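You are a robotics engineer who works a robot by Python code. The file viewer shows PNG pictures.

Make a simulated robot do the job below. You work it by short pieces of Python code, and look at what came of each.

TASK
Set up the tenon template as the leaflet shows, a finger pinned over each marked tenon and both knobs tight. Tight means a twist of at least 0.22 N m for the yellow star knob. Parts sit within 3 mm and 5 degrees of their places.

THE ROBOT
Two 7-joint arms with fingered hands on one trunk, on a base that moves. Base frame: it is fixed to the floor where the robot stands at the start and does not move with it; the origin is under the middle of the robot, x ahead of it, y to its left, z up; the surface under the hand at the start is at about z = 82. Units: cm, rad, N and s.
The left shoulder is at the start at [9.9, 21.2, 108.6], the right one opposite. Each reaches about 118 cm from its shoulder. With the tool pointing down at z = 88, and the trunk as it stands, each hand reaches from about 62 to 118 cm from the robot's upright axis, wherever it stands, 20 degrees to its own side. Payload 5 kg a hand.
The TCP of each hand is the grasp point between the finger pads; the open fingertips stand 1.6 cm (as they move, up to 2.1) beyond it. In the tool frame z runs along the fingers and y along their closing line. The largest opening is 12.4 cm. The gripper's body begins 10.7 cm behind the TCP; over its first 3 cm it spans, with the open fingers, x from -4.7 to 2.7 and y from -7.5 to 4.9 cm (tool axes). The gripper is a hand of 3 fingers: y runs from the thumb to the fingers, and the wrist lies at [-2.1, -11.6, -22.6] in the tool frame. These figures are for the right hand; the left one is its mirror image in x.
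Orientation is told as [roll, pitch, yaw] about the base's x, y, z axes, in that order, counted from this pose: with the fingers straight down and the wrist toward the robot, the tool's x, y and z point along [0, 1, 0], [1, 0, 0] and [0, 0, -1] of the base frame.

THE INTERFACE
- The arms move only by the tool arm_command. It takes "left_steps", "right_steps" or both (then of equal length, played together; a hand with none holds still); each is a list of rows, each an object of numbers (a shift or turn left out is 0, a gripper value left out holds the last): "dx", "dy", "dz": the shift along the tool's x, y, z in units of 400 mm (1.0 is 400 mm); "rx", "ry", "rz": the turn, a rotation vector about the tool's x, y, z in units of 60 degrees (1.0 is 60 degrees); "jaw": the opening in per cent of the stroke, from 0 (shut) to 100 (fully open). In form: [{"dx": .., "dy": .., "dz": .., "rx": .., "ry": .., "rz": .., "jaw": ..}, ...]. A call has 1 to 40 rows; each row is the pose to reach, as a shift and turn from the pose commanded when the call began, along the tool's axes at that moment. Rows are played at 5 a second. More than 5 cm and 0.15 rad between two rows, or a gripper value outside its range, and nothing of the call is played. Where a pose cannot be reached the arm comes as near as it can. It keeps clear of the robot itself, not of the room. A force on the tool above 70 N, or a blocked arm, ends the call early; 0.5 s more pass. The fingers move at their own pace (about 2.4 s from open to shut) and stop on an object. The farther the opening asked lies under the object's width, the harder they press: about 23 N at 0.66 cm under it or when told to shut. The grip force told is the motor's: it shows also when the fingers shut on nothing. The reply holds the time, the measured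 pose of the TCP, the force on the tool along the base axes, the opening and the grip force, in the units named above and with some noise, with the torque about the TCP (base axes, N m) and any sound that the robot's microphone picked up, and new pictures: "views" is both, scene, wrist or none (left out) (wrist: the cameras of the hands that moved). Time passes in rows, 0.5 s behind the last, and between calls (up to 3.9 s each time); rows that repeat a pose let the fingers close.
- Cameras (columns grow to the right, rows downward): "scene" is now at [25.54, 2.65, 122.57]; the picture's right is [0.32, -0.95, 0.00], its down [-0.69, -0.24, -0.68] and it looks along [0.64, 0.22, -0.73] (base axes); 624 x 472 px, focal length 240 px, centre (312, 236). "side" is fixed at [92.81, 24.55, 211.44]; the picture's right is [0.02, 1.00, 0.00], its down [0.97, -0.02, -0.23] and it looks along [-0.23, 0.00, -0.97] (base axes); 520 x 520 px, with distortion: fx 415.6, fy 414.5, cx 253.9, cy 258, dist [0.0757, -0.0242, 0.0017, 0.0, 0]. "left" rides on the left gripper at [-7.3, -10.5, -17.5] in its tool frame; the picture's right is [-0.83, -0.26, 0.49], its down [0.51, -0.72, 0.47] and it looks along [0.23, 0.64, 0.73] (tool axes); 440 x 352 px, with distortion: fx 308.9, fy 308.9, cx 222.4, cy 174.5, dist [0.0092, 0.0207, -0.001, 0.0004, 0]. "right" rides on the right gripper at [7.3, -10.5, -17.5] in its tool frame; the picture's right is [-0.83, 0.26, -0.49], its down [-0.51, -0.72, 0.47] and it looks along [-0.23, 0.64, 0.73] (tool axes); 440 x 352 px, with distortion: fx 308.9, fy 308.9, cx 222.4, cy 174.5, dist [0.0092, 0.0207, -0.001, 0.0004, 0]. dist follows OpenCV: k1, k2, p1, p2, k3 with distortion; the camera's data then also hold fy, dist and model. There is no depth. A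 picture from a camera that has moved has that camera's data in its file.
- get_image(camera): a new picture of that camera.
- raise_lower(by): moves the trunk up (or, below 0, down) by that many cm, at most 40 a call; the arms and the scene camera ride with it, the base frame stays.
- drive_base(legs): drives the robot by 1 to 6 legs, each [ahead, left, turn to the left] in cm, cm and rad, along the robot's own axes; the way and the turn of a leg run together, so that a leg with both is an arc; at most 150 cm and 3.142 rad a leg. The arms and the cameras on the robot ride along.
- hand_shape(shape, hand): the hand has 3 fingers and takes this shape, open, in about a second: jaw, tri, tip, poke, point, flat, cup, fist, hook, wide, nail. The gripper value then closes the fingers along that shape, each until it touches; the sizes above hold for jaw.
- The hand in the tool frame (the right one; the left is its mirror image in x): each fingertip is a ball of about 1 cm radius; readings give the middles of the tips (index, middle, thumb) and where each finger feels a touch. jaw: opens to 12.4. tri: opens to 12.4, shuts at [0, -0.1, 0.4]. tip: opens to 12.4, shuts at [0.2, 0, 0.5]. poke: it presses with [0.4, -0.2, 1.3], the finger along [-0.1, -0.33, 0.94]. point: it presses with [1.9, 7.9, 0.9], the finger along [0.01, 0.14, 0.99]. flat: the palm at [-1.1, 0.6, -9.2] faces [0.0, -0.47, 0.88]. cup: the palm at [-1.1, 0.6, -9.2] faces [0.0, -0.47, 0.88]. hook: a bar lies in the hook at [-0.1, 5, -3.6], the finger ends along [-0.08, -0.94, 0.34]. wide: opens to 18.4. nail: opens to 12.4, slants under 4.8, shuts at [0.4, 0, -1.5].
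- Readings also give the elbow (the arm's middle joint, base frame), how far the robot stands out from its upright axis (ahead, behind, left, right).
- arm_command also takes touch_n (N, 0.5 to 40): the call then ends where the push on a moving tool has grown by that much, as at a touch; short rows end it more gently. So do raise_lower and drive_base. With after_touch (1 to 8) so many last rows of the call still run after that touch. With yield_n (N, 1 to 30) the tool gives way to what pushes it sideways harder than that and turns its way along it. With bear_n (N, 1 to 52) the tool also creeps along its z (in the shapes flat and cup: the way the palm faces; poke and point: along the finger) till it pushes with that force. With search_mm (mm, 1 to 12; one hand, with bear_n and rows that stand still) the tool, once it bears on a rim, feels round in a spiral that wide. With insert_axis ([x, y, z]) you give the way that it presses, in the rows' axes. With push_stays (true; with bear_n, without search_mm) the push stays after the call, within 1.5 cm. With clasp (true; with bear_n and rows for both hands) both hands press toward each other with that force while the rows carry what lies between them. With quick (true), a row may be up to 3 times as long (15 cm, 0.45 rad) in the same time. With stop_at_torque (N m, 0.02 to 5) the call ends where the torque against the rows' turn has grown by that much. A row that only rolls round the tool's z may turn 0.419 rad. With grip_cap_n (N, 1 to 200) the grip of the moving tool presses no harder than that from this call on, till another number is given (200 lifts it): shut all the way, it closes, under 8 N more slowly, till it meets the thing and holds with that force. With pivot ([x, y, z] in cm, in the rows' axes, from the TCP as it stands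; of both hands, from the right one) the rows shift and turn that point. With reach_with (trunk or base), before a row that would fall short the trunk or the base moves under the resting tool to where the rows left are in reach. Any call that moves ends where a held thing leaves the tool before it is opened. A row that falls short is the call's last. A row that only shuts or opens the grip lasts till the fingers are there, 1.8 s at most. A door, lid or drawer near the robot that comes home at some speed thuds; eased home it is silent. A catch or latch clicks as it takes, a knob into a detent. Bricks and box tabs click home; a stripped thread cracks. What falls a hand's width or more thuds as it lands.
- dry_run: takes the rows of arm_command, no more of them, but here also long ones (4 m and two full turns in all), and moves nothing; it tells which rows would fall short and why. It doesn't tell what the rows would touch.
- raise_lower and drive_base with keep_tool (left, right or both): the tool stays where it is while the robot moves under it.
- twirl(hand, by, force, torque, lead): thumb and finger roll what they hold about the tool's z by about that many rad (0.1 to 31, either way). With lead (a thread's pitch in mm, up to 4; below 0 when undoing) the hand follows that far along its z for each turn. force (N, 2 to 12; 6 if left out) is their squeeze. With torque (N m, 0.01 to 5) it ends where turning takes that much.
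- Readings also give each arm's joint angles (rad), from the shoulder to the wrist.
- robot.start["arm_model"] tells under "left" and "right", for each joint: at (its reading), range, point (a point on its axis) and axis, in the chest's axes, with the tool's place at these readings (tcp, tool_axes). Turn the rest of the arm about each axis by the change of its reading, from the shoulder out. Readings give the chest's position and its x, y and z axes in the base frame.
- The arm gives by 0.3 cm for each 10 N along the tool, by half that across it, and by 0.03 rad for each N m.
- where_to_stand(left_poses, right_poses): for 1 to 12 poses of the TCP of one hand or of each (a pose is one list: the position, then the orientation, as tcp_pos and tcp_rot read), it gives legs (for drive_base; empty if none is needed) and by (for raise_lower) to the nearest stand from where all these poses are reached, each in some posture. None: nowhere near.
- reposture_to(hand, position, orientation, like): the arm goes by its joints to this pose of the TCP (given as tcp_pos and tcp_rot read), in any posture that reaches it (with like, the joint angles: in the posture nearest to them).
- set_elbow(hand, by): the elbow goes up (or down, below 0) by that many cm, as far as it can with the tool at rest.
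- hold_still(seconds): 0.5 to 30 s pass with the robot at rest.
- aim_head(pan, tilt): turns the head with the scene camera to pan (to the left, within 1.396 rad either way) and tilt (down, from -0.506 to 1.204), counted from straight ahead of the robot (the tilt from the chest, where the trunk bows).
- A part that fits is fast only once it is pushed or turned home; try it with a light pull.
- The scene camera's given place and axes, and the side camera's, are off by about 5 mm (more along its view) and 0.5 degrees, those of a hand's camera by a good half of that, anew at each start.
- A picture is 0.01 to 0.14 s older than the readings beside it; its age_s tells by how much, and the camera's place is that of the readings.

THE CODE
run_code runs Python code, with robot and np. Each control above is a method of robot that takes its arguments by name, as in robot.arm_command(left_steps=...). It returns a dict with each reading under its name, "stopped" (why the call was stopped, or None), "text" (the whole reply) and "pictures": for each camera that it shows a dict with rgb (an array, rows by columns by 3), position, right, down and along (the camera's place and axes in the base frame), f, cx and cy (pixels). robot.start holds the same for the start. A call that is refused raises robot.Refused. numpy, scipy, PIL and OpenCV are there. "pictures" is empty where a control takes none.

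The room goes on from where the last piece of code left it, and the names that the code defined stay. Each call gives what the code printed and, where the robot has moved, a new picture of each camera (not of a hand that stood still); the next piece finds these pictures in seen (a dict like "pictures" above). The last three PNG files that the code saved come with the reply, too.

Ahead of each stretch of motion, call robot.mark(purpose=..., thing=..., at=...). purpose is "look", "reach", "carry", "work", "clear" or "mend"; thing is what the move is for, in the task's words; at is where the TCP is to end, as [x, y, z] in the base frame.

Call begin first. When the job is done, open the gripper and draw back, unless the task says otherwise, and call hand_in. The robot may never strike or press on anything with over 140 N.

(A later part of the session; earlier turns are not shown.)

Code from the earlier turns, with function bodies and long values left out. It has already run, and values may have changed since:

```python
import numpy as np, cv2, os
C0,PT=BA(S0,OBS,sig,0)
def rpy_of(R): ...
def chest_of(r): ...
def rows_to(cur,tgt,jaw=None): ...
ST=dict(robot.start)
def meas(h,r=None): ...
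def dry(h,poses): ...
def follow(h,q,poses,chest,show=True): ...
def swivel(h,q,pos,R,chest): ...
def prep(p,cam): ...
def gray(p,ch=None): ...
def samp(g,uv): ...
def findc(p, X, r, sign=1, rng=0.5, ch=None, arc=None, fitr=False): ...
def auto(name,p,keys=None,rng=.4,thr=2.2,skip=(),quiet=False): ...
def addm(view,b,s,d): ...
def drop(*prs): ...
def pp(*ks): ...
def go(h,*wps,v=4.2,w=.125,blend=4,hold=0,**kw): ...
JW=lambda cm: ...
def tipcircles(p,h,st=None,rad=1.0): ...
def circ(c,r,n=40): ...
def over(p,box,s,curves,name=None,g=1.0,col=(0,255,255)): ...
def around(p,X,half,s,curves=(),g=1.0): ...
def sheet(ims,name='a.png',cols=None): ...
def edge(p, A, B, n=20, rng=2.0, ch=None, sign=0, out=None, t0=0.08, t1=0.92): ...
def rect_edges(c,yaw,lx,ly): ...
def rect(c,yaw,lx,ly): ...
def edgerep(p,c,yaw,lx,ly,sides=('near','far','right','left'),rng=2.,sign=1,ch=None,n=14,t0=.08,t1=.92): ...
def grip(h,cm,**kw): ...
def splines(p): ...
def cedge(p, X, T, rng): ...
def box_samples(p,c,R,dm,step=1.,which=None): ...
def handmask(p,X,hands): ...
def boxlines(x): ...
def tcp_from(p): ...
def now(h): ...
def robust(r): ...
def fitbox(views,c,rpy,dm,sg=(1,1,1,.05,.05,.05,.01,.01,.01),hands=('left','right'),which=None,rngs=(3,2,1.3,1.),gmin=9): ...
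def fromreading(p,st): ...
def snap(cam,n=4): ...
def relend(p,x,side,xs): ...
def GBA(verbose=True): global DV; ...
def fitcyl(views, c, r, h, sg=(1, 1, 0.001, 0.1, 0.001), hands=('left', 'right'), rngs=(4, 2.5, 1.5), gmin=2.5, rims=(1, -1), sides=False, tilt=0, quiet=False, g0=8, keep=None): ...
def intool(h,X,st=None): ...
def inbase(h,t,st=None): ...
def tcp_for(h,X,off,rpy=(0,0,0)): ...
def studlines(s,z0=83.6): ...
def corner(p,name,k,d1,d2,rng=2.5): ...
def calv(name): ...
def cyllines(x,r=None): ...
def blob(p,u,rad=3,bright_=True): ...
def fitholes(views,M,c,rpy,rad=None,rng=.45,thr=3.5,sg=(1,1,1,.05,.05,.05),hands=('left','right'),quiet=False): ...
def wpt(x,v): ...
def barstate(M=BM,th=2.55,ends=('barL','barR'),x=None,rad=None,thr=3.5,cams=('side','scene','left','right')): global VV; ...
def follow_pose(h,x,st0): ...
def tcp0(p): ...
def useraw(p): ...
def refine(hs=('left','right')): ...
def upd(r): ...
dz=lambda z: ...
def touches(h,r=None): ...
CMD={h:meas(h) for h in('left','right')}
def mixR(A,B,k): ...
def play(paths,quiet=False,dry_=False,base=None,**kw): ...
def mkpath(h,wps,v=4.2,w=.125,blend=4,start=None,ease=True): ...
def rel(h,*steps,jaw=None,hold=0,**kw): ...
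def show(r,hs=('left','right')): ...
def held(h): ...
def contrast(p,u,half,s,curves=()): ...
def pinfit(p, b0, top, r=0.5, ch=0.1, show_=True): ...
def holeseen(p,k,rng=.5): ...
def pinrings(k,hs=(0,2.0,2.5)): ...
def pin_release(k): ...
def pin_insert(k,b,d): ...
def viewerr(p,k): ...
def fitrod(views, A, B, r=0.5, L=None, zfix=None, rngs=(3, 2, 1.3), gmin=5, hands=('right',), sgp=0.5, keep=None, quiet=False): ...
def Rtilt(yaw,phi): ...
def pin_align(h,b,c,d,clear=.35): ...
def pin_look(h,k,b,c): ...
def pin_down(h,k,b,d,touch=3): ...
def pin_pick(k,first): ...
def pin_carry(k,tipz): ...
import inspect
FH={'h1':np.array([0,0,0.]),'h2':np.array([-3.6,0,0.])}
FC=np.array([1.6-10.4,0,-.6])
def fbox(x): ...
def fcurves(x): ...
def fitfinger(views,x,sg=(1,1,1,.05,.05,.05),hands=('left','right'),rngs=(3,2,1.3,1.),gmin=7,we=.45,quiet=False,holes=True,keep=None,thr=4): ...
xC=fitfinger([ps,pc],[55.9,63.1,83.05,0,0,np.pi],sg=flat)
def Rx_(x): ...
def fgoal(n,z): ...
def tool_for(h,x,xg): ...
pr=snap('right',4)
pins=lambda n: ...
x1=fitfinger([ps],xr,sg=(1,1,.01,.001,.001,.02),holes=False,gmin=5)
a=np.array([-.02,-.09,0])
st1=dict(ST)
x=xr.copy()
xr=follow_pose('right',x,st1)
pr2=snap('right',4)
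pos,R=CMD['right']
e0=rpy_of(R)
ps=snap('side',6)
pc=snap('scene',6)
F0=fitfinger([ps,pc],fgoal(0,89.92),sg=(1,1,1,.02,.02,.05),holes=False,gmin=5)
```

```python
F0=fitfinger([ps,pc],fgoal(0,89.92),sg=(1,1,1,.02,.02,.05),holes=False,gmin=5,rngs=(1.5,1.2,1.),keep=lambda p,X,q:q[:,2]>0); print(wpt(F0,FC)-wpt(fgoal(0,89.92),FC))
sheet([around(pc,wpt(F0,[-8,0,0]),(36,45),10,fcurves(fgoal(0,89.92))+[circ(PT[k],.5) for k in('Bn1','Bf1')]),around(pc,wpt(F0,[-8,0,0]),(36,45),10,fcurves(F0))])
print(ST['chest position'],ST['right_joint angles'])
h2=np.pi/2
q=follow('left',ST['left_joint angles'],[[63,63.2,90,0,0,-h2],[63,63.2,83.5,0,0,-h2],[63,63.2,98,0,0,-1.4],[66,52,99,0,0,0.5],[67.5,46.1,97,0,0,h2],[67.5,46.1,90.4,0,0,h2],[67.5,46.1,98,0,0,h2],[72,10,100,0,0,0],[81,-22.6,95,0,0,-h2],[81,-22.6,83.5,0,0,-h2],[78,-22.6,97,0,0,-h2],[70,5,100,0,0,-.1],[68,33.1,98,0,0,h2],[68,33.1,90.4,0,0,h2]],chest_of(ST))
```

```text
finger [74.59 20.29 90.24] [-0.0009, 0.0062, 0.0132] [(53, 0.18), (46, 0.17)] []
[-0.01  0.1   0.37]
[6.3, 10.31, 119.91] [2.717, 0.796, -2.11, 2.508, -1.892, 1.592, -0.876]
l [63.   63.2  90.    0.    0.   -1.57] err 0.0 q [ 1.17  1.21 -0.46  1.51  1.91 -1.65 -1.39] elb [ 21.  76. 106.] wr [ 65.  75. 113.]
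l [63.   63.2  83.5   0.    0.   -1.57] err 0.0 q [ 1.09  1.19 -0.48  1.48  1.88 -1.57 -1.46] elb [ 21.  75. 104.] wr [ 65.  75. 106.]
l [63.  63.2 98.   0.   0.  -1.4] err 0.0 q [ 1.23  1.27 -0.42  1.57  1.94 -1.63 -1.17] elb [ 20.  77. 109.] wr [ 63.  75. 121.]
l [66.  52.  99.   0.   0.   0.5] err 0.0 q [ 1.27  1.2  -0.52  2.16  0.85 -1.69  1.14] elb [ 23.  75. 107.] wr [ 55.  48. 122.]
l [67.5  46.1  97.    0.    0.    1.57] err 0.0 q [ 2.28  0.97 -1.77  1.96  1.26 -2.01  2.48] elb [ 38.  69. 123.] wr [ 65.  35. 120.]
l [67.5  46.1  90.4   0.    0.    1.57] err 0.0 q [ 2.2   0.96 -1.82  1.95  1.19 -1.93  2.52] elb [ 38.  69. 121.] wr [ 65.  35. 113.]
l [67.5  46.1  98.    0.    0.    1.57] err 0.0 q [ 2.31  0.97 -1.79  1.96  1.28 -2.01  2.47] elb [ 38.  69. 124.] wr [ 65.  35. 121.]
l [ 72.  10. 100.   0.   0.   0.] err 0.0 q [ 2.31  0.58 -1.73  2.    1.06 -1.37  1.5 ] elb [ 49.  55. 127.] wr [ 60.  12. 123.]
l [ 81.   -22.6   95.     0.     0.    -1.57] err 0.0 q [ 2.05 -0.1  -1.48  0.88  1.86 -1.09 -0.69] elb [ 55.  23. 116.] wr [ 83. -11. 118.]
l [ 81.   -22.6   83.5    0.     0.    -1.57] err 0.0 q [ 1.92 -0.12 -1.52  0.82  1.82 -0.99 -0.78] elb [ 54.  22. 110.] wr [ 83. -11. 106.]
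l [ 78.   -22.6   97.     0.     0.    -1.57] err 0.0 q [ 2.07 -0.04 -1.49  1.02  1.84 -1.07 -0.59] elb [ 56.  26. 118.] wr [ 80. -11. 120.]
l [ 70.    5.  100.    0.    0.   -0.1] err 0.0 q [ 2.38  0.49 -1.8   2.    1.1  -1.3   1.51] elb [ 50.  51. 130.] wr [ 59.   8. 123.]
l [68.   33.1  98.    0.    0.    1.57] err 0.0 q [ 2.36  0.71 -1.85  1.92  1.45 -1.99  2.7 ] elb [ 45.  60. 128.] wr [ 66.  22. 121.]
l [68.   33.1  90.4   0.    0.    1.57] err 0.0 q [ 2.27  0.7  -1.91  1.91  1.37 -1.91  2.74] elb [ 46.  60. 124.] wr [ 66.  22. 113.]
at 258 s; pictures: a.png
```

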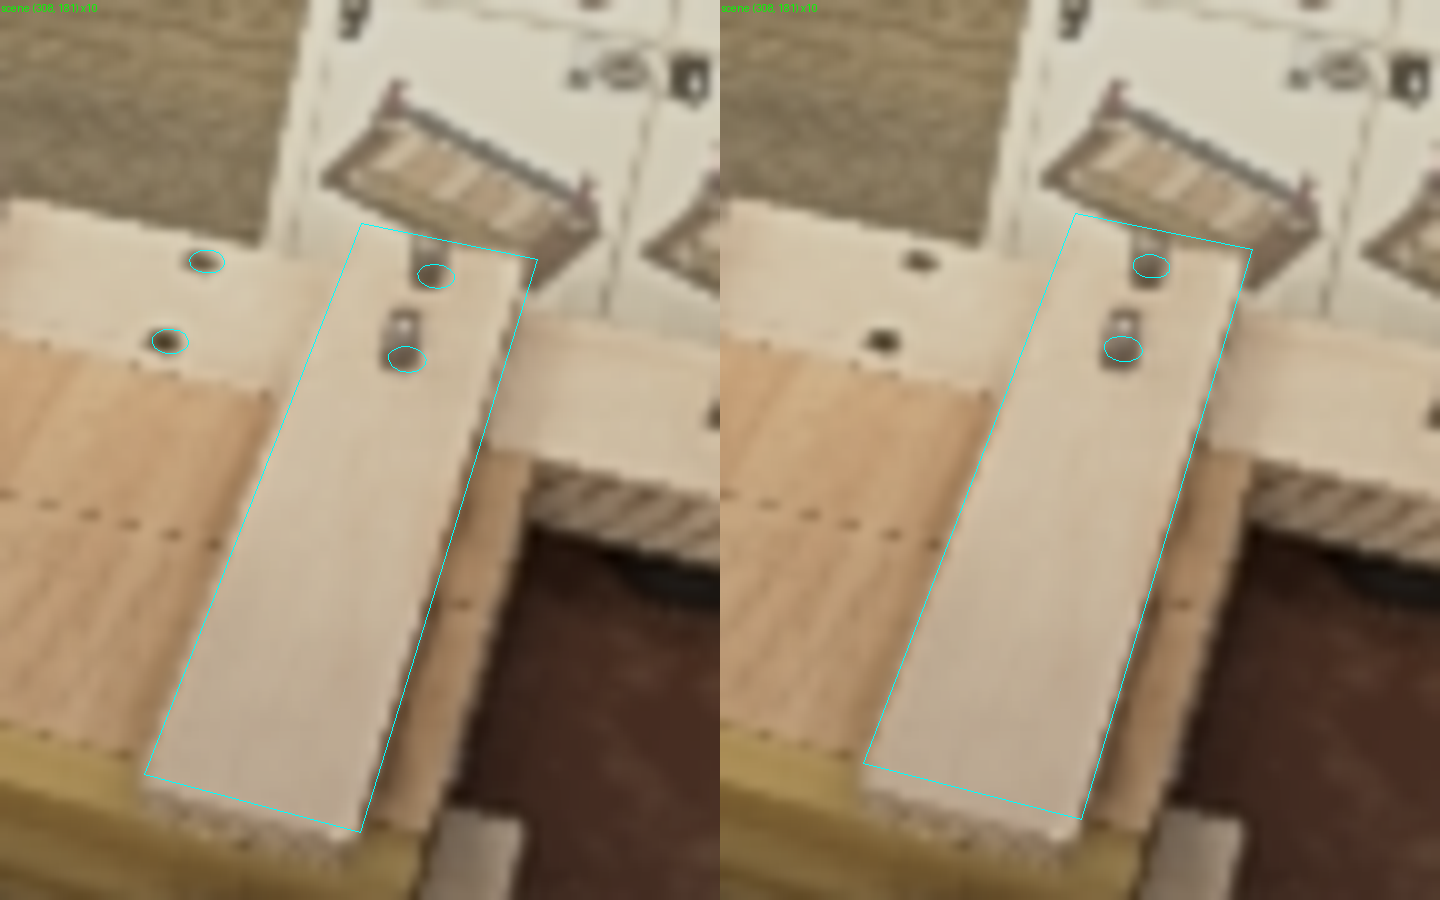

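```python
yC=xC[5]-1.5*np.pi; gC=wpt(xC,[-7.3,0,0]); print(gC,yC)
tC=tcp_for('left',[gC[0],gC[1],83.5],[0,.95,0],[0,0,yC]); print(tC)
robot.mark(purpose='reach',thing='finger',at=tC.round(1).tolist())
r=upd(robot.hand_shape(shape='jaw',hand='left')); show(r,('left',))
r=go('left',([tC[0],tC[1]+.2,91],[0,0,yC],JW(6.4)),([tC[0],tC[1],85.6],[0,0,yC]),v=2.4,blend=2,hold=1)
ps=snap('side',4); pc=snap('scene',4); pl=snap('left',3)
tips=lambda h:[circ(inbase(h,t),.72) for t in ST[h+'_fingertips']]
sheet([around(ps,gC,(25,25),14,fcurves(xC)+tips('left')),around(pc,gC,(25,25),14,fcurves(xC)+tips('left'))])
over(pl,(0,0,440,352),2.5,fcurves(xC)+tips('left'),'b.png')
```

```text
[63.19 63.26 83.06] -1.56377985346302
[63.18 64.21 83.5 ]
t=258.5
 l pos [62.39, 66.1, 97.26] rot [0.001, -0.006, -1.201] F [1.4, -0.2, -0.1] T [0.0, 0.03, 0.01] gap 11.64/0.0 elb [17, 78, 112] tips [[-0.74,6.89,0.48],[1.64,6.3,0.57],[0.02,-7.06,0.26]]
t=260.5
 l pos [63.31, 64.23, 85.68] rot [0.006, -0.003, -1.564] F [0.2, 0.3, 0.3] T [-0.03, 0.04, 0.01] gap 6.48/0.0 elb [21, 75, 105] tips [[-0.82,4.11,0.53],[1.56,4.18,0.45],[0.03,-4.29,0.39]]
at 261 s; pictures: scene, left, side, a.png, b.png
```

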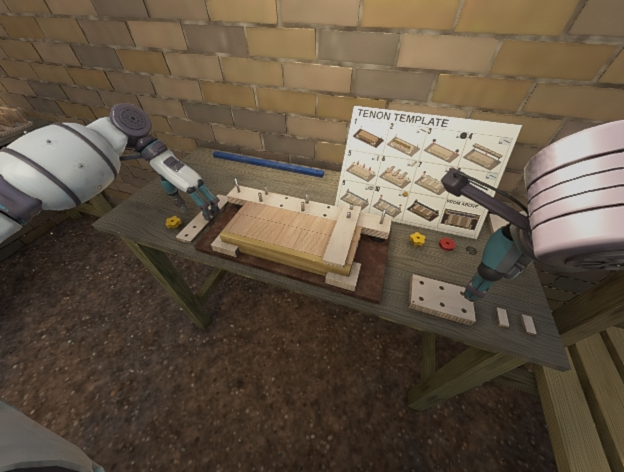

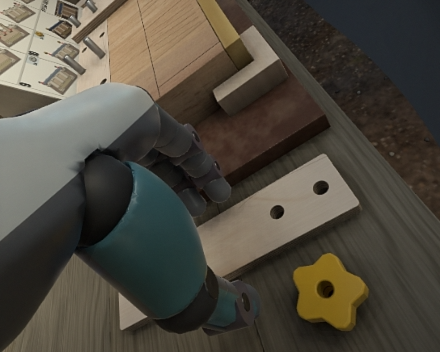

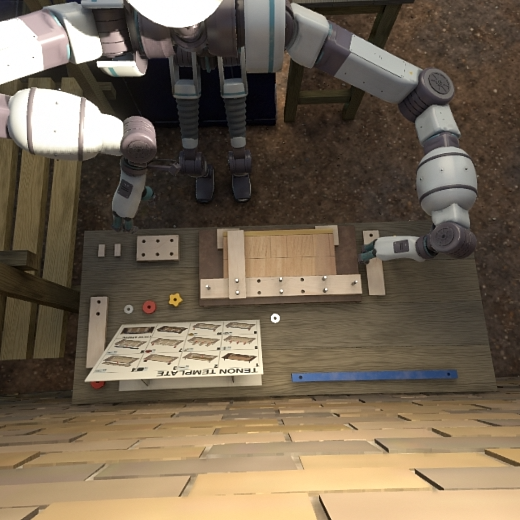

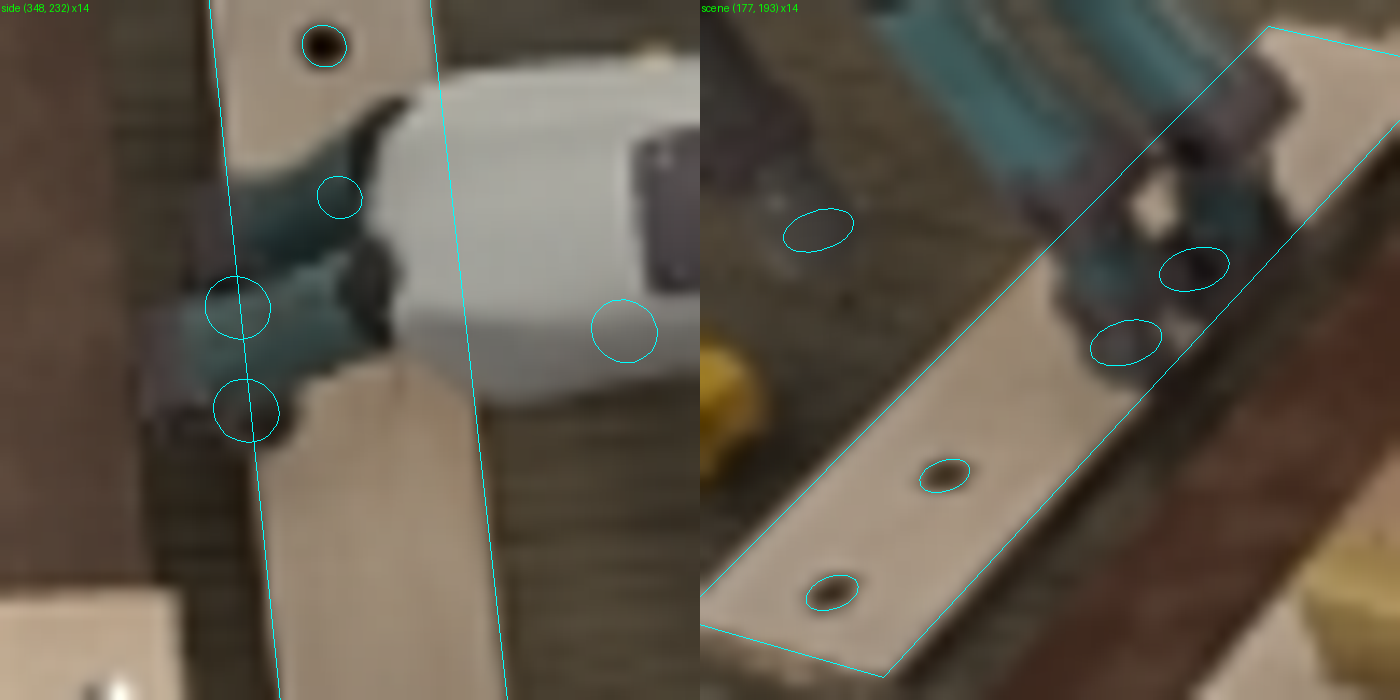

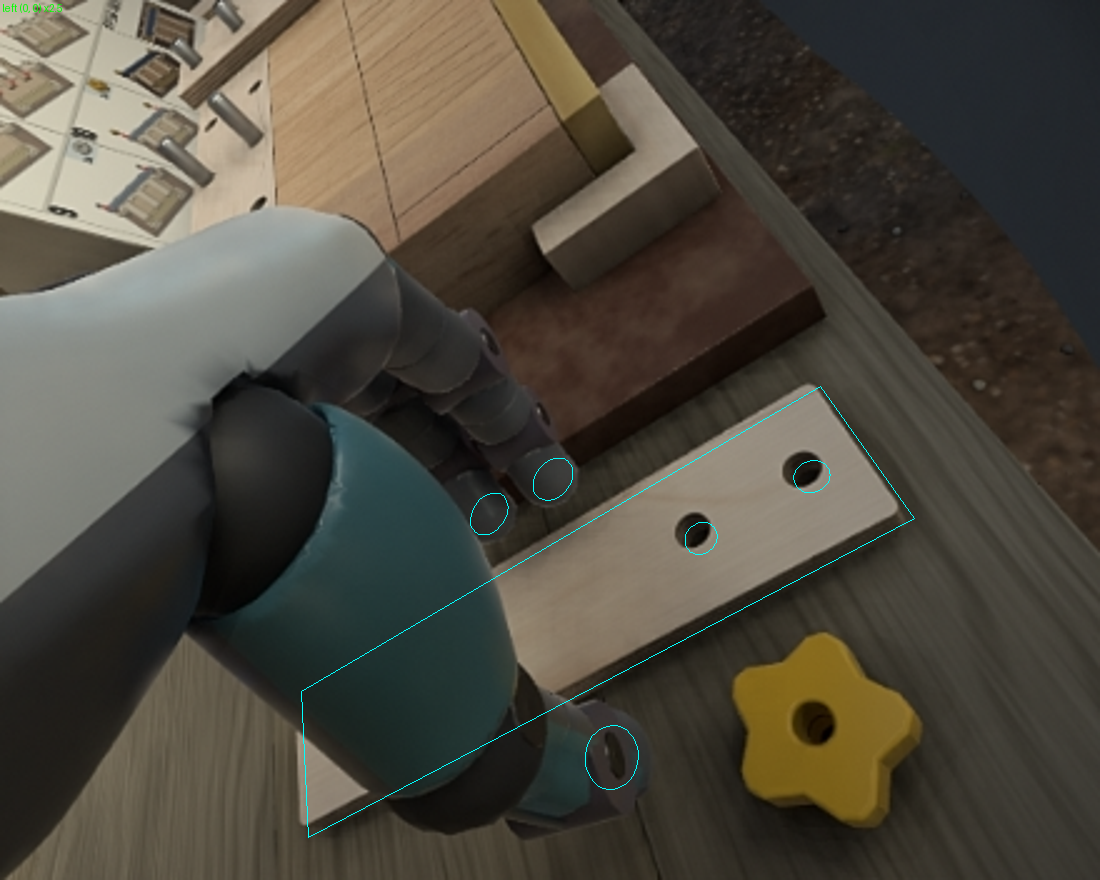

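```python
xl=fitfinger([pl],xC+[0,-.25,0,0,0,0],sg=(1,1,.1,.001,.001,.02),hands=('left',))
tl=intool('left',wpt(xl,[-7.3,0,0])); print('in tool',tl)
dy=(tl[1]-.9); print('move along tool y',dy)
a=meas('left')[1]@np.array([0,dy,0])
r=rel('left',*[a*k+[0,0,-z] for k,z in ((.8,.5),(1,1.0),(1,1.4),(1,1.7),(1,1.95),(1,2.15),(1,2.35),(1,2.5))],touch_n=3)
pl=snap('left',3); xl2=fitfinger([pl],xl,sg=(1,1,.1,.001,.001,.02),hands=('left',)); print(intool('left',wpt(xl2,[-7.3,0,0])))
over(pl,(0,0,440,352),2.5,fcurves(xl2)+tips('left'),'b.png')
```

```text
finger [55.92 62.84 83.05] [-0.0001, 0.0001, 3.1455] [(27, 0.07)] [('left', 'h1', [-0.2, -0.1]), ('left', 'h2', [0.2, 0.3])]
in tool [-0.12  1.35  2.63]
move along tool y 0.45201894623771766
t=262.2 STOP: stopped in row 6 (left hand): the force on the tool changed by as much
 l pos [63.23, 63.82, 83.93] rot [0.007, -0.004, -1.563] F [-0.8, 0.3, 1.7] T [-0.03, -0.04, 0.02] gap 6.45/0.0 elb [21, 76, 104] tips [[-0.82,4.11,0.53],[1.56,4.18,0.45],[0.03,-4.29,0.39]]
  | left_touch: [-, [1.6, 5.9, 0.21], -]
finger [55.97 62.86 83.02] [-0.0, 0.0001, 3.137] [(28, 0.29)] [('left', 'h1', [-0.3, -0.3]), ('left', 'h2', [0.0, 0.0])]
[0.02 0.98 0.92]
at 262 s; pictures: scene, left, side, b.png
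```

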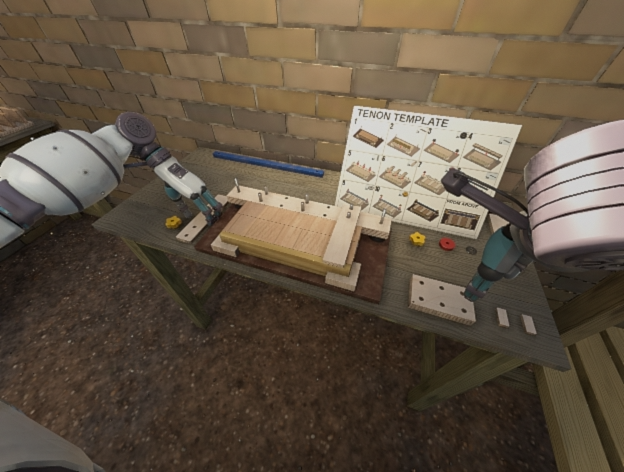

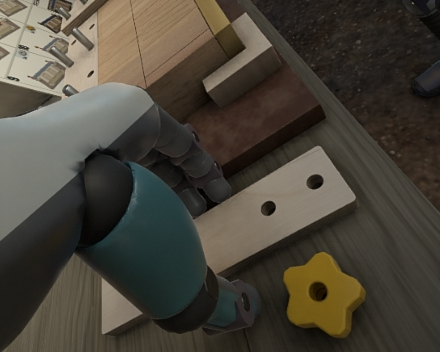

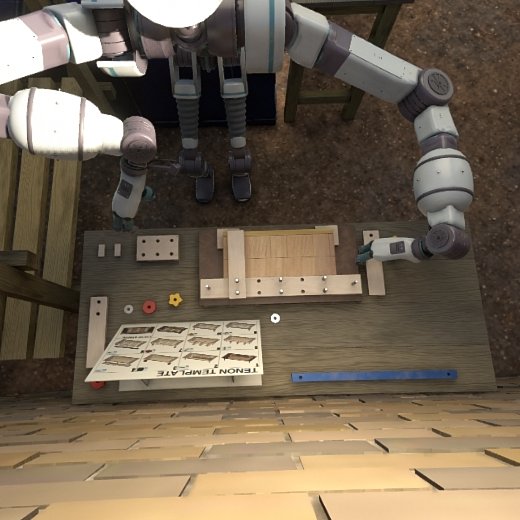

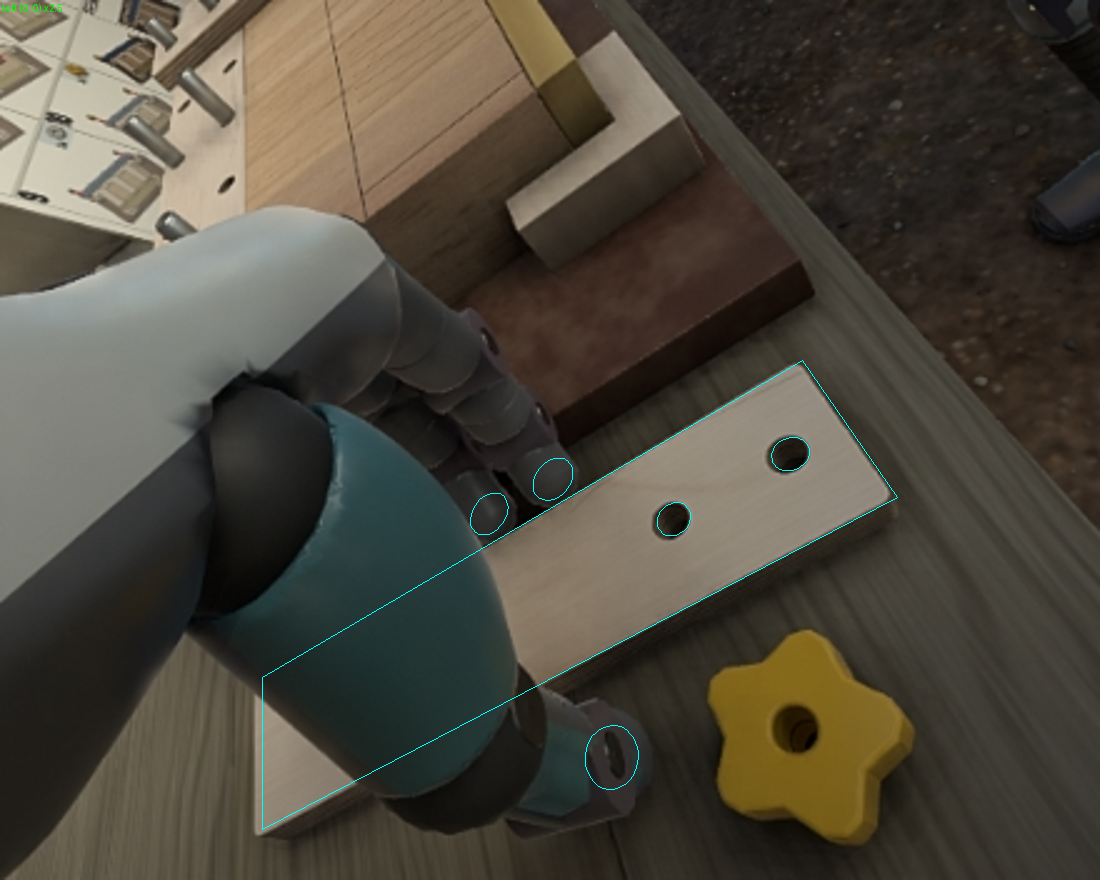

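```python
r=rel('left',(0,.35,0),(0,.55,-.2),(0,.6,-.4),(0,.6,-.6),(0,.6,-.75),touch_n=3.5)
if r['stopped'] and meas('left')[0][2]<83.72:
    r=rel('left',(0,-.0,-.1),jaw=0,hold=4,grip_cap_n=200)
pl=snap('left',3); xl2=fitfinger([pl],xl2+[0,.5,0,0,0,0],sg=(1,1,.1,.001,.001,.02),hands=('left',)); print(intool('left',wpt(xl2,[-7.3,0,0])))
over(pl,(0,0,440,352),2.5,fcurves(xl2)+tips('left'),'b.png')
```

```text
t=263.7 STOP: stopped in row 5 (left hand): the force on the tool changed by as much
 l pos [63.14, 64.41, 83.64] rot [0.009, -0.007, -1.564] F [0.8, 0.0, -0.1] T [-0.01, 0.01, 0.01] gap 6.46/0.1 elb [21, 76, 104] tips [[-0.82,4.11,0.53],[1.63,4.03,0.38],[0.03,-4.29,0.39]]
t=265.4
 l pos [63.16, 64.42, 83.57] rot [-0.002, -0.002, -1.562] F [0.6, -1.2, 2.9] T [-0.04, 0.03, 0.0] gap 4.25/23.1 elb [21, 75, 104] tips [[-0.89,2.94,0.43],[1.55,2.96,0.5],[-0.03,-3.53,0.32]]
  | left_mean force: [0.01, -0.63, 2.85] | left_touch: [[-0.94, 2.27, 0.6], [1.49, 2.21, 0.49], [-0.04, -2.78, 0.37]]
finger [55.93 63.73 83.02] [-0.0, 0.0001, 3.1478] [(12, 0.13)] []
[0.07 0.64 0.55]
at 265 s; pictures: scene, left, side, b.png
```

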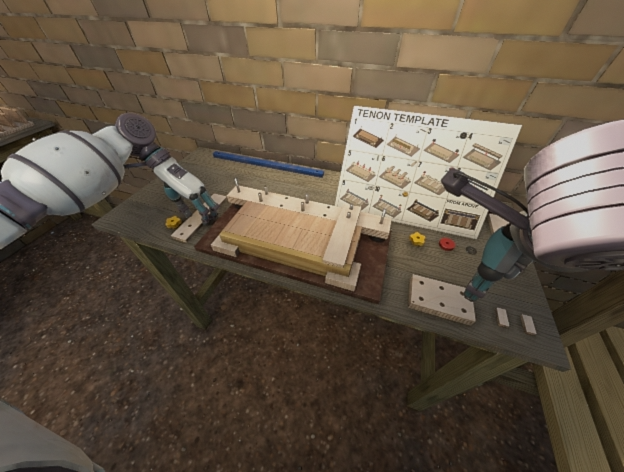

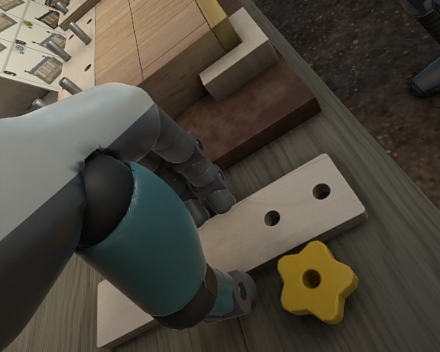

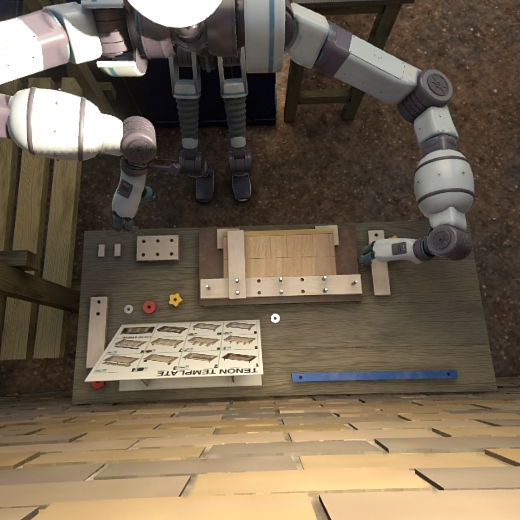

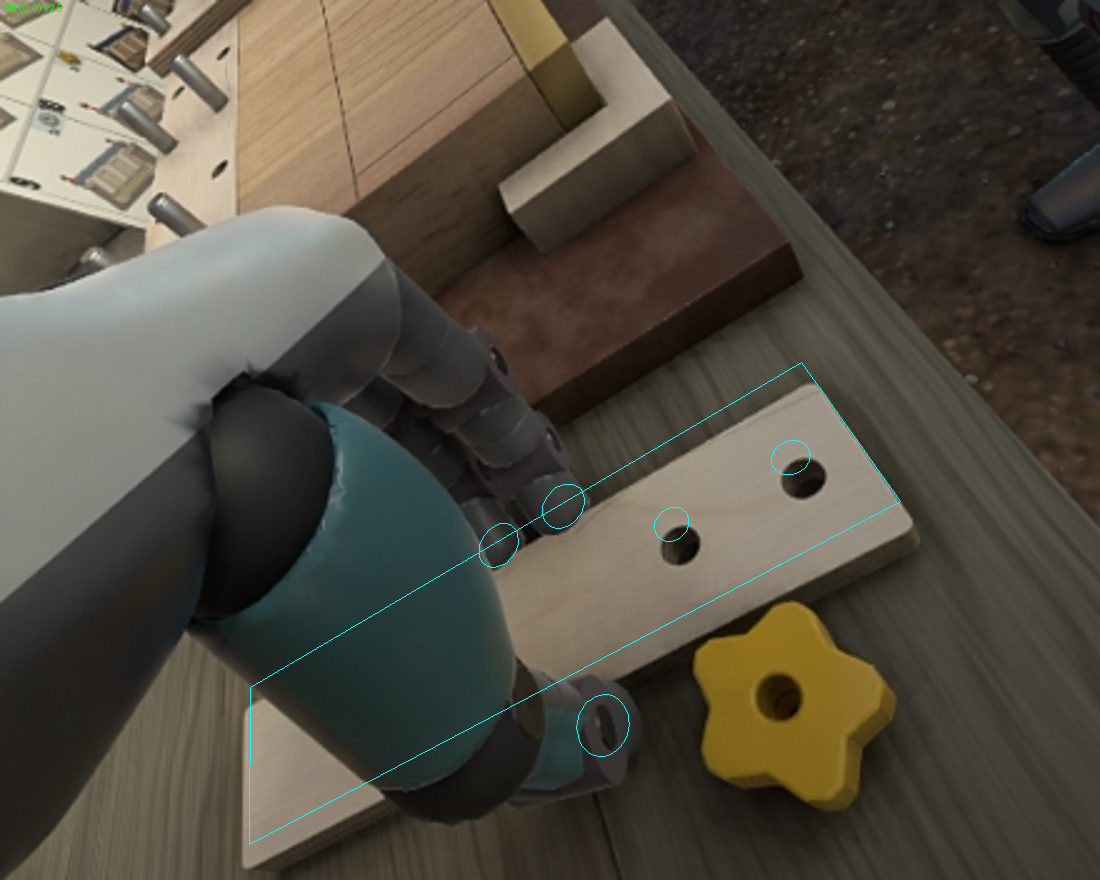

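```python
ps=snap('side',4); pc=snap('scene',4)
xl2=fitfinger([pl],xl2+[0,.95,0,0,0,0],sg=(1,1,.1,.001,.001,.02),hands=('left',)); print(intool('left',xl2[:3]))
x=fitfinger([ps,pc],xl2+[0,.3,0,0,0,0],sg=(1,1,.1,.001,.001,.02),hands=('left',)); print(intool('left',x[:3]))
x=xl2.copy()
tp,tr=tool_for('left',x,fgoal(4,93.9)+[-.08,.05,0,0,0,0]); print(tp,tr)
st0=dict(ST); p0=CMD['left'][0]
wp=[([p0[0],p0[1]-.1,86],[0,0,yC]),([p0[0],p0[1]-.5,97],[0,0,-1.45]),([65,56,99.5],[0,0,0]),([tp[0],tp[1],98],[tr[0],tr[1],tr[2]-.1]),(tp,tr)]
print(go('left',*wp,dry_=True,v=3.6,w=.125,blend=3),len(mkpath('left',wp,3.6,.125,3)))
```

```text
finger [55.84 64.46 83.02] [-0.0, 0.0001, 3.1442] [(29, 0.14)] [('left', 'h1', [-0.4, -0.4]), ('left', 'h2', [0.1, 0.2])]
[-7.31 -0.11  0.57]
finger [55.85 64.83 83.08] [-0.0001, 0.0002, 3.1437] [(45, 0.14), (58, 0.24)] [('side', 'h1', [-0.0, 0.0]), ('scene', 'h1', [-0.1, -0.0]), ('scene', 'h2', [0.1, -0.1])]
[-7.3  -0.48  0.51]
[67.1  46.23 94.45] [-0.   -0.    1.58]
left hand would fall short: row 30 (row 30: joint 6, 7 at its end (1 is at the shoulder); short by 0.2 cm and 0.908 rad; another posture of the arm reaches the last pose; with reach_with the robot looks for a place from which the rows are in reach) 30
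at 265 s; pictures: scene, side
```

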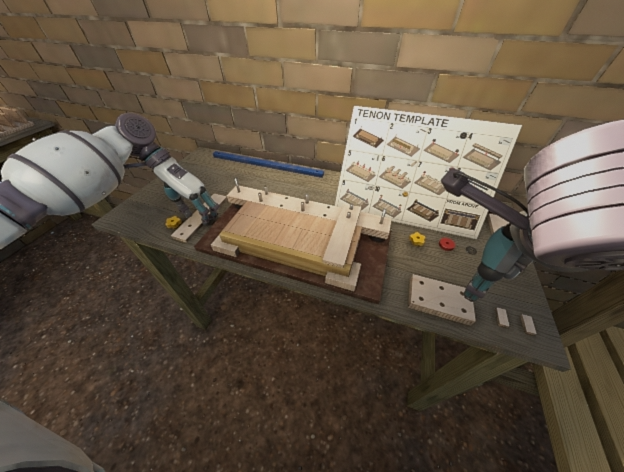

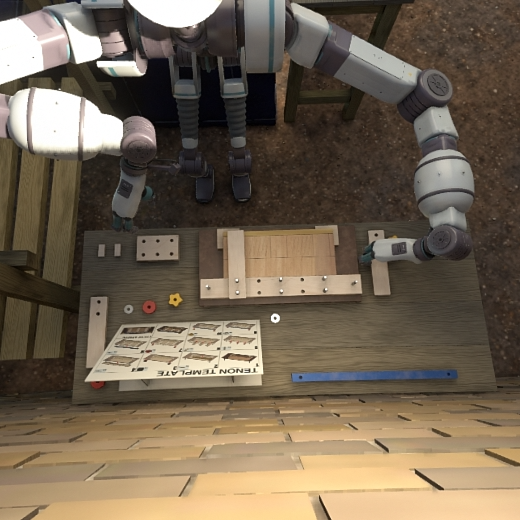

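```python
am=robot.start['arm_model']['left']; print(am.keys() if isinstance(am,dict) else type(am))
J=am['joints'] if 'joints' in am else am
print([j['range'] for j in J]); print(ST['left_joint angles'],ST['left_elbow'])
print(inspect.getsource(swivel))
for nm,wp_ in {'low':[([p0[0],p0[1]-.5,96],[0,0,-1.5]),([64,52,96],[0,0,-.5]),([66,44,96],[0,0,.7]),([tp[0],tp[1],95],tr),(tp,tr)],
 'slow':wp}.items():
    for w_ in(.125,.1):
        print(nm,w_,len(mkpath('left',wp_,3.6,w_,3)),go('left',*wp_,dry_=True,v=3.6,w=w_,blend=3))
for yw in(.3,.6,.9,1.2,1.58):
    print(yw,dry('left',[[p0[0],p0[1],96,0,0,-1.5],[65,52,96,0,0,(yw-1.5)/2],[tp[0],tp[1],96,0,0,yw]])['text'].split('\n')[0])
```

```text
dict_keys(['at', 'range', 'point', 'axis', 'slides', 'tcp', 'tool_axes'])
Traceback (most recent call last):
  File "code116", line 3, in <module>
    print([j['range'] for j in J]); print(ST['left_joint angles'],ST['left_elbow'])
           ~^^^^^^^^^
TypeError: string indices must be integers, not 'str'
at 265 s; pictures: none, as the robot has not moved
```

```python
print(am['range']); print(ST['left_joint angles'],ST['left_elbow'])
for nm,wp_ in {'low':[([p0[0],p0[1]-.5,96],[0,0,-1.5]),([64,52,96],[0,0,-.5]),([66,44,96],[0,0,.7]),([tp[0],tp[1],95],tr),(tp,tr)],
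 'slow':wp}.items():
    for w_ in(.125,.1):
        print(nm,w_,len(mkpath('left',wp_,3.6,w_,3)),go('left',*wp_,dry_=True,v=3.6,w=w_,blend=3))
for yw in(.3,.6,.9,1.2,1.58):
    print(yw,dry('left',[[p0[0],p0[1],96,0,0,-1.5],[65,52,96,0,0,(yw-1.5)/2],[tp[0],tp[1],96,0,0,yw]])['text'].split('\n')[0])
```

```text
[[-1.15192, 2.96706], [-0.40143, 2.56563], [-2.56563, 2.56563], [0.03491, 2.51327], [-2.86234, 2.86234], [-2.00713, 2.00713], [-3.00197, 3.00197]]
[1.091, 1.189, -0.471, 1.452, 1.883, -1.59, -1.473] [21.08, 75.43, 103.96]
low 0.125 30 left hand would fall short: row 30 (row 30: joint 6, 7 at its end (1 is at the shoulder); short by 0.2 cm and 0.908 rad; another posture of the arm reaches the last pose; with reach_with the robot looks for a place from which the rows are in reach)
low 0.1 36 left hand would fall short: row 36 (row 36: joint 6, 7 at its end (1 is at the shoulder); short by 0.2 cm and 0.908 rad; another posture of the arm reaches the last pose; with reach_with the robot looks for a place from which the rows are in reach)
slow 0.125 30 left hand would fall short: row 30 (row 30: joint 6, 7 at its end (1 is at the shoulder); short by 0.2 cm and 0.908 rad; another posture of the arm reaches the last pose; with reach_with the robot looks for a place from which the rows are in reach)
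slow 0.1 36 left hand would fall short: row 36 (row 36: joint 6, 7 at its end (1 is at the shoulder); short by 0.2 cm and 0.908 rad; another posture of the arm reaches the last pose; with reach_with the robot looks for a place from which the rows are in reach)
0.3 every row is in reach
0.6 every row is in reach
0.9 every row is in reach
1.2 every row is in reach
1.58 left hand would fall short: row 3 (row 3: joint 6, 7 at its end (1 is at the shoulder); short by 1.1 cm and 0.908 rad; another posture of the arm reaches the last pose; with reach_with the robot looks for a place from which the rows are in reach)
at 265 s; pictures: scene, side
```

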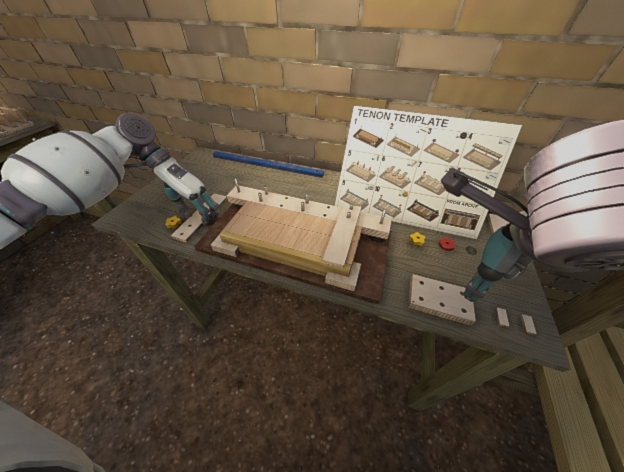

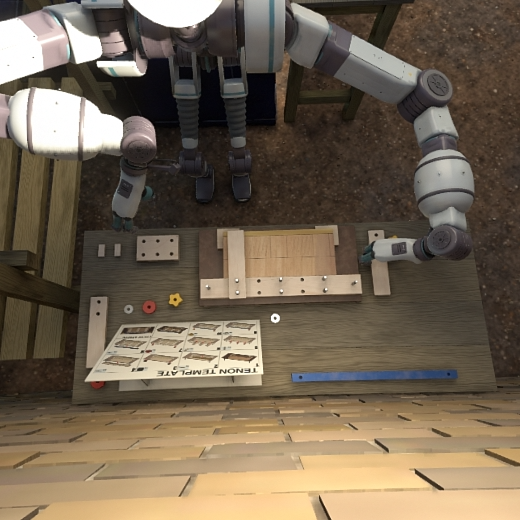

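```python
def unwrap(rows):
    prev=np.zeros(3)
    for q in rows:
        v=np.array([q['rx'],q['ry'],q['rz']]); n=np.linalg.norm(v)
        if n>1e-6:
            v2=v*(1-6/n)
            if np.linalg.norm(v2-prev)<np.linalg.norm(v-prev): v=v2; q['rx'],q['ry'],q['rz']=map(float,v)
        prev=v
    return rows
def play(paths,quiet=False,dry_=False,base=None,**kw):
    n=max(len(p) for p in paths.values()); paths={h:p+[p[-1]]*(n-len(p)) for h,p in paths.items()}
    for i in range(0,n,40):
        a={h+'_steps':unwrap([rows_to(CMD[h],(q[0],q[1]),q[2]) for q in p[i:i+40]]) for h,p in paths.items()}
        if dry_: return robot.dry_run(**a)['text'].split('\n')[0]
        r=upd(robot.arm_command(**a,**kw))
        for h,p in paths.items():
            q=p[i:i+40][-1]; m=meas(h); F=np.linalg.norm(r[h+'_contact_force'])
            if r['stopped'] or 'bear_n' in kw or 'yield_n' in kw or np.linalg.norm(q[0]-m[0])>.7 and F<8: CMD[h]=(m[0]-np.array(r[h+'_contact_force'])*[.015,.015,.03]*(F>2.5),m[1])
            else: k=.25 if F<6 else 0; CMD[h]=(q[0]+k*(m[0]-q[0]),mixR(q[1],m[1],k))
        if r['stopped']: break
    if not quiet: show(r,tuple(paths))
    return r
print(go('left',*wp,dry_=True,v=3.6,w=.125,blend=3))
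```

```text
every row is in reach
at 265 s; pictures: scene, side
```

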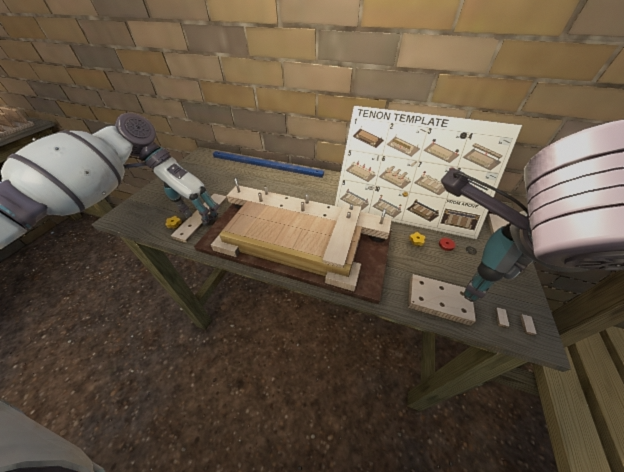

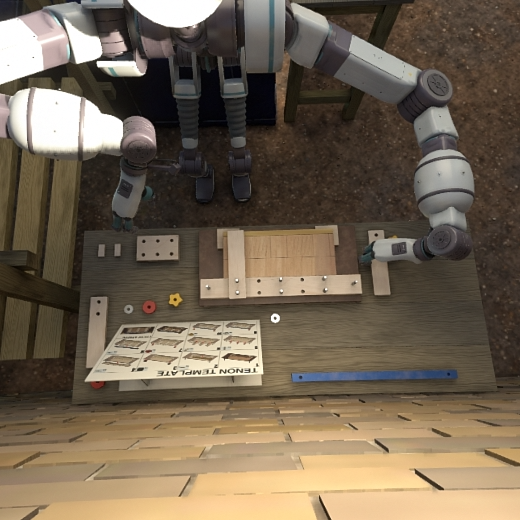

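```python
robot.mark(purpose='carry',thing='finger',at=[67.1,46.2,90.4])
r=go('left',*wp,v=3.6,w=.125,blend=3,hold=1)
xr=follow_pose('left',x,st0); print('by readings',xr)
ps=snap('side',8); pc=snap('scene',4); pl=snap('left',4)
xh=fitfinger([pl],xr,sg=(.5,.5,.3,.03,.03,.03),hands=('left',)); print(intool('left',xh[:3]))
xs=fitfinger([ps],xh,sg=(1,1,.01,.001,.001,.02),holes=False,gmin=5)
for k in FH:
    cc,uv,s,rr=findc(ps,wpt(xs,FH[k]),.48,rng=.3,arc=(100,260)); print(k,cc,s)
for k in('Bn3','Bf3'): print(k,holeseen(ps,k)[0]-PT[k],holeseen(pl,k)[0]-PT[k])
over(pl,(0,0,440,352),2.5,fcurves(xh)+pins(4),'b.png')
sheet([around(ps,wpt(xs,[-5,0,0]),(25,35),13,fcurves(xs)+pins(4)),around(pc,wpt(xs,[-7,0,0]),(35,35),13,fcurves(xs)+pins(4))])
```

```text
t=272.3
 l pos [67.17, 46.01, 94.42] rot [0.005, -0.001, 1.576] F [-0.5, 0.1, -0.9] T [0.03, -0.06, -0.02] gap 4.13/23.0 elb [38, 69, 123] tips [[-0.89,2.94,0.43],[1.55,3.0,0.47],[-0.03,-3.53,0.32]]
  | left_touch: [[-0.85, 2.21, 0.52], [1.58, 2.25, 0.48], [0.01, -2.87, 0.42]]
by readings [74.48 45.93 93.81 -0.    0.01 -0.  ]
finger [74.5  45.94 93.86] [0.0141, 0.0051, 0.0081] [(34, 0.12)] [('left', 'h1', [0.0, 0.6])]
[-7.33 -0.1   0.52]
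finger [74.47 46.1  93.86] [0.0141, 0.0051, 0.006] [(37, 0.26)] []
h1 [74.45 46.   93.86] 8.249289371707135
h2 [70.91 46.02 93.88] 7.267687907305168
Bn3 [-0.11  0.16  0.  ] [-0.34 -0.08  0.  ]
Bf3 [-0.1  0.1  0. ] [-0.35 -0.08  0.  ]
at 272 s; pictures: scene, left, side, b.png, a.png
```

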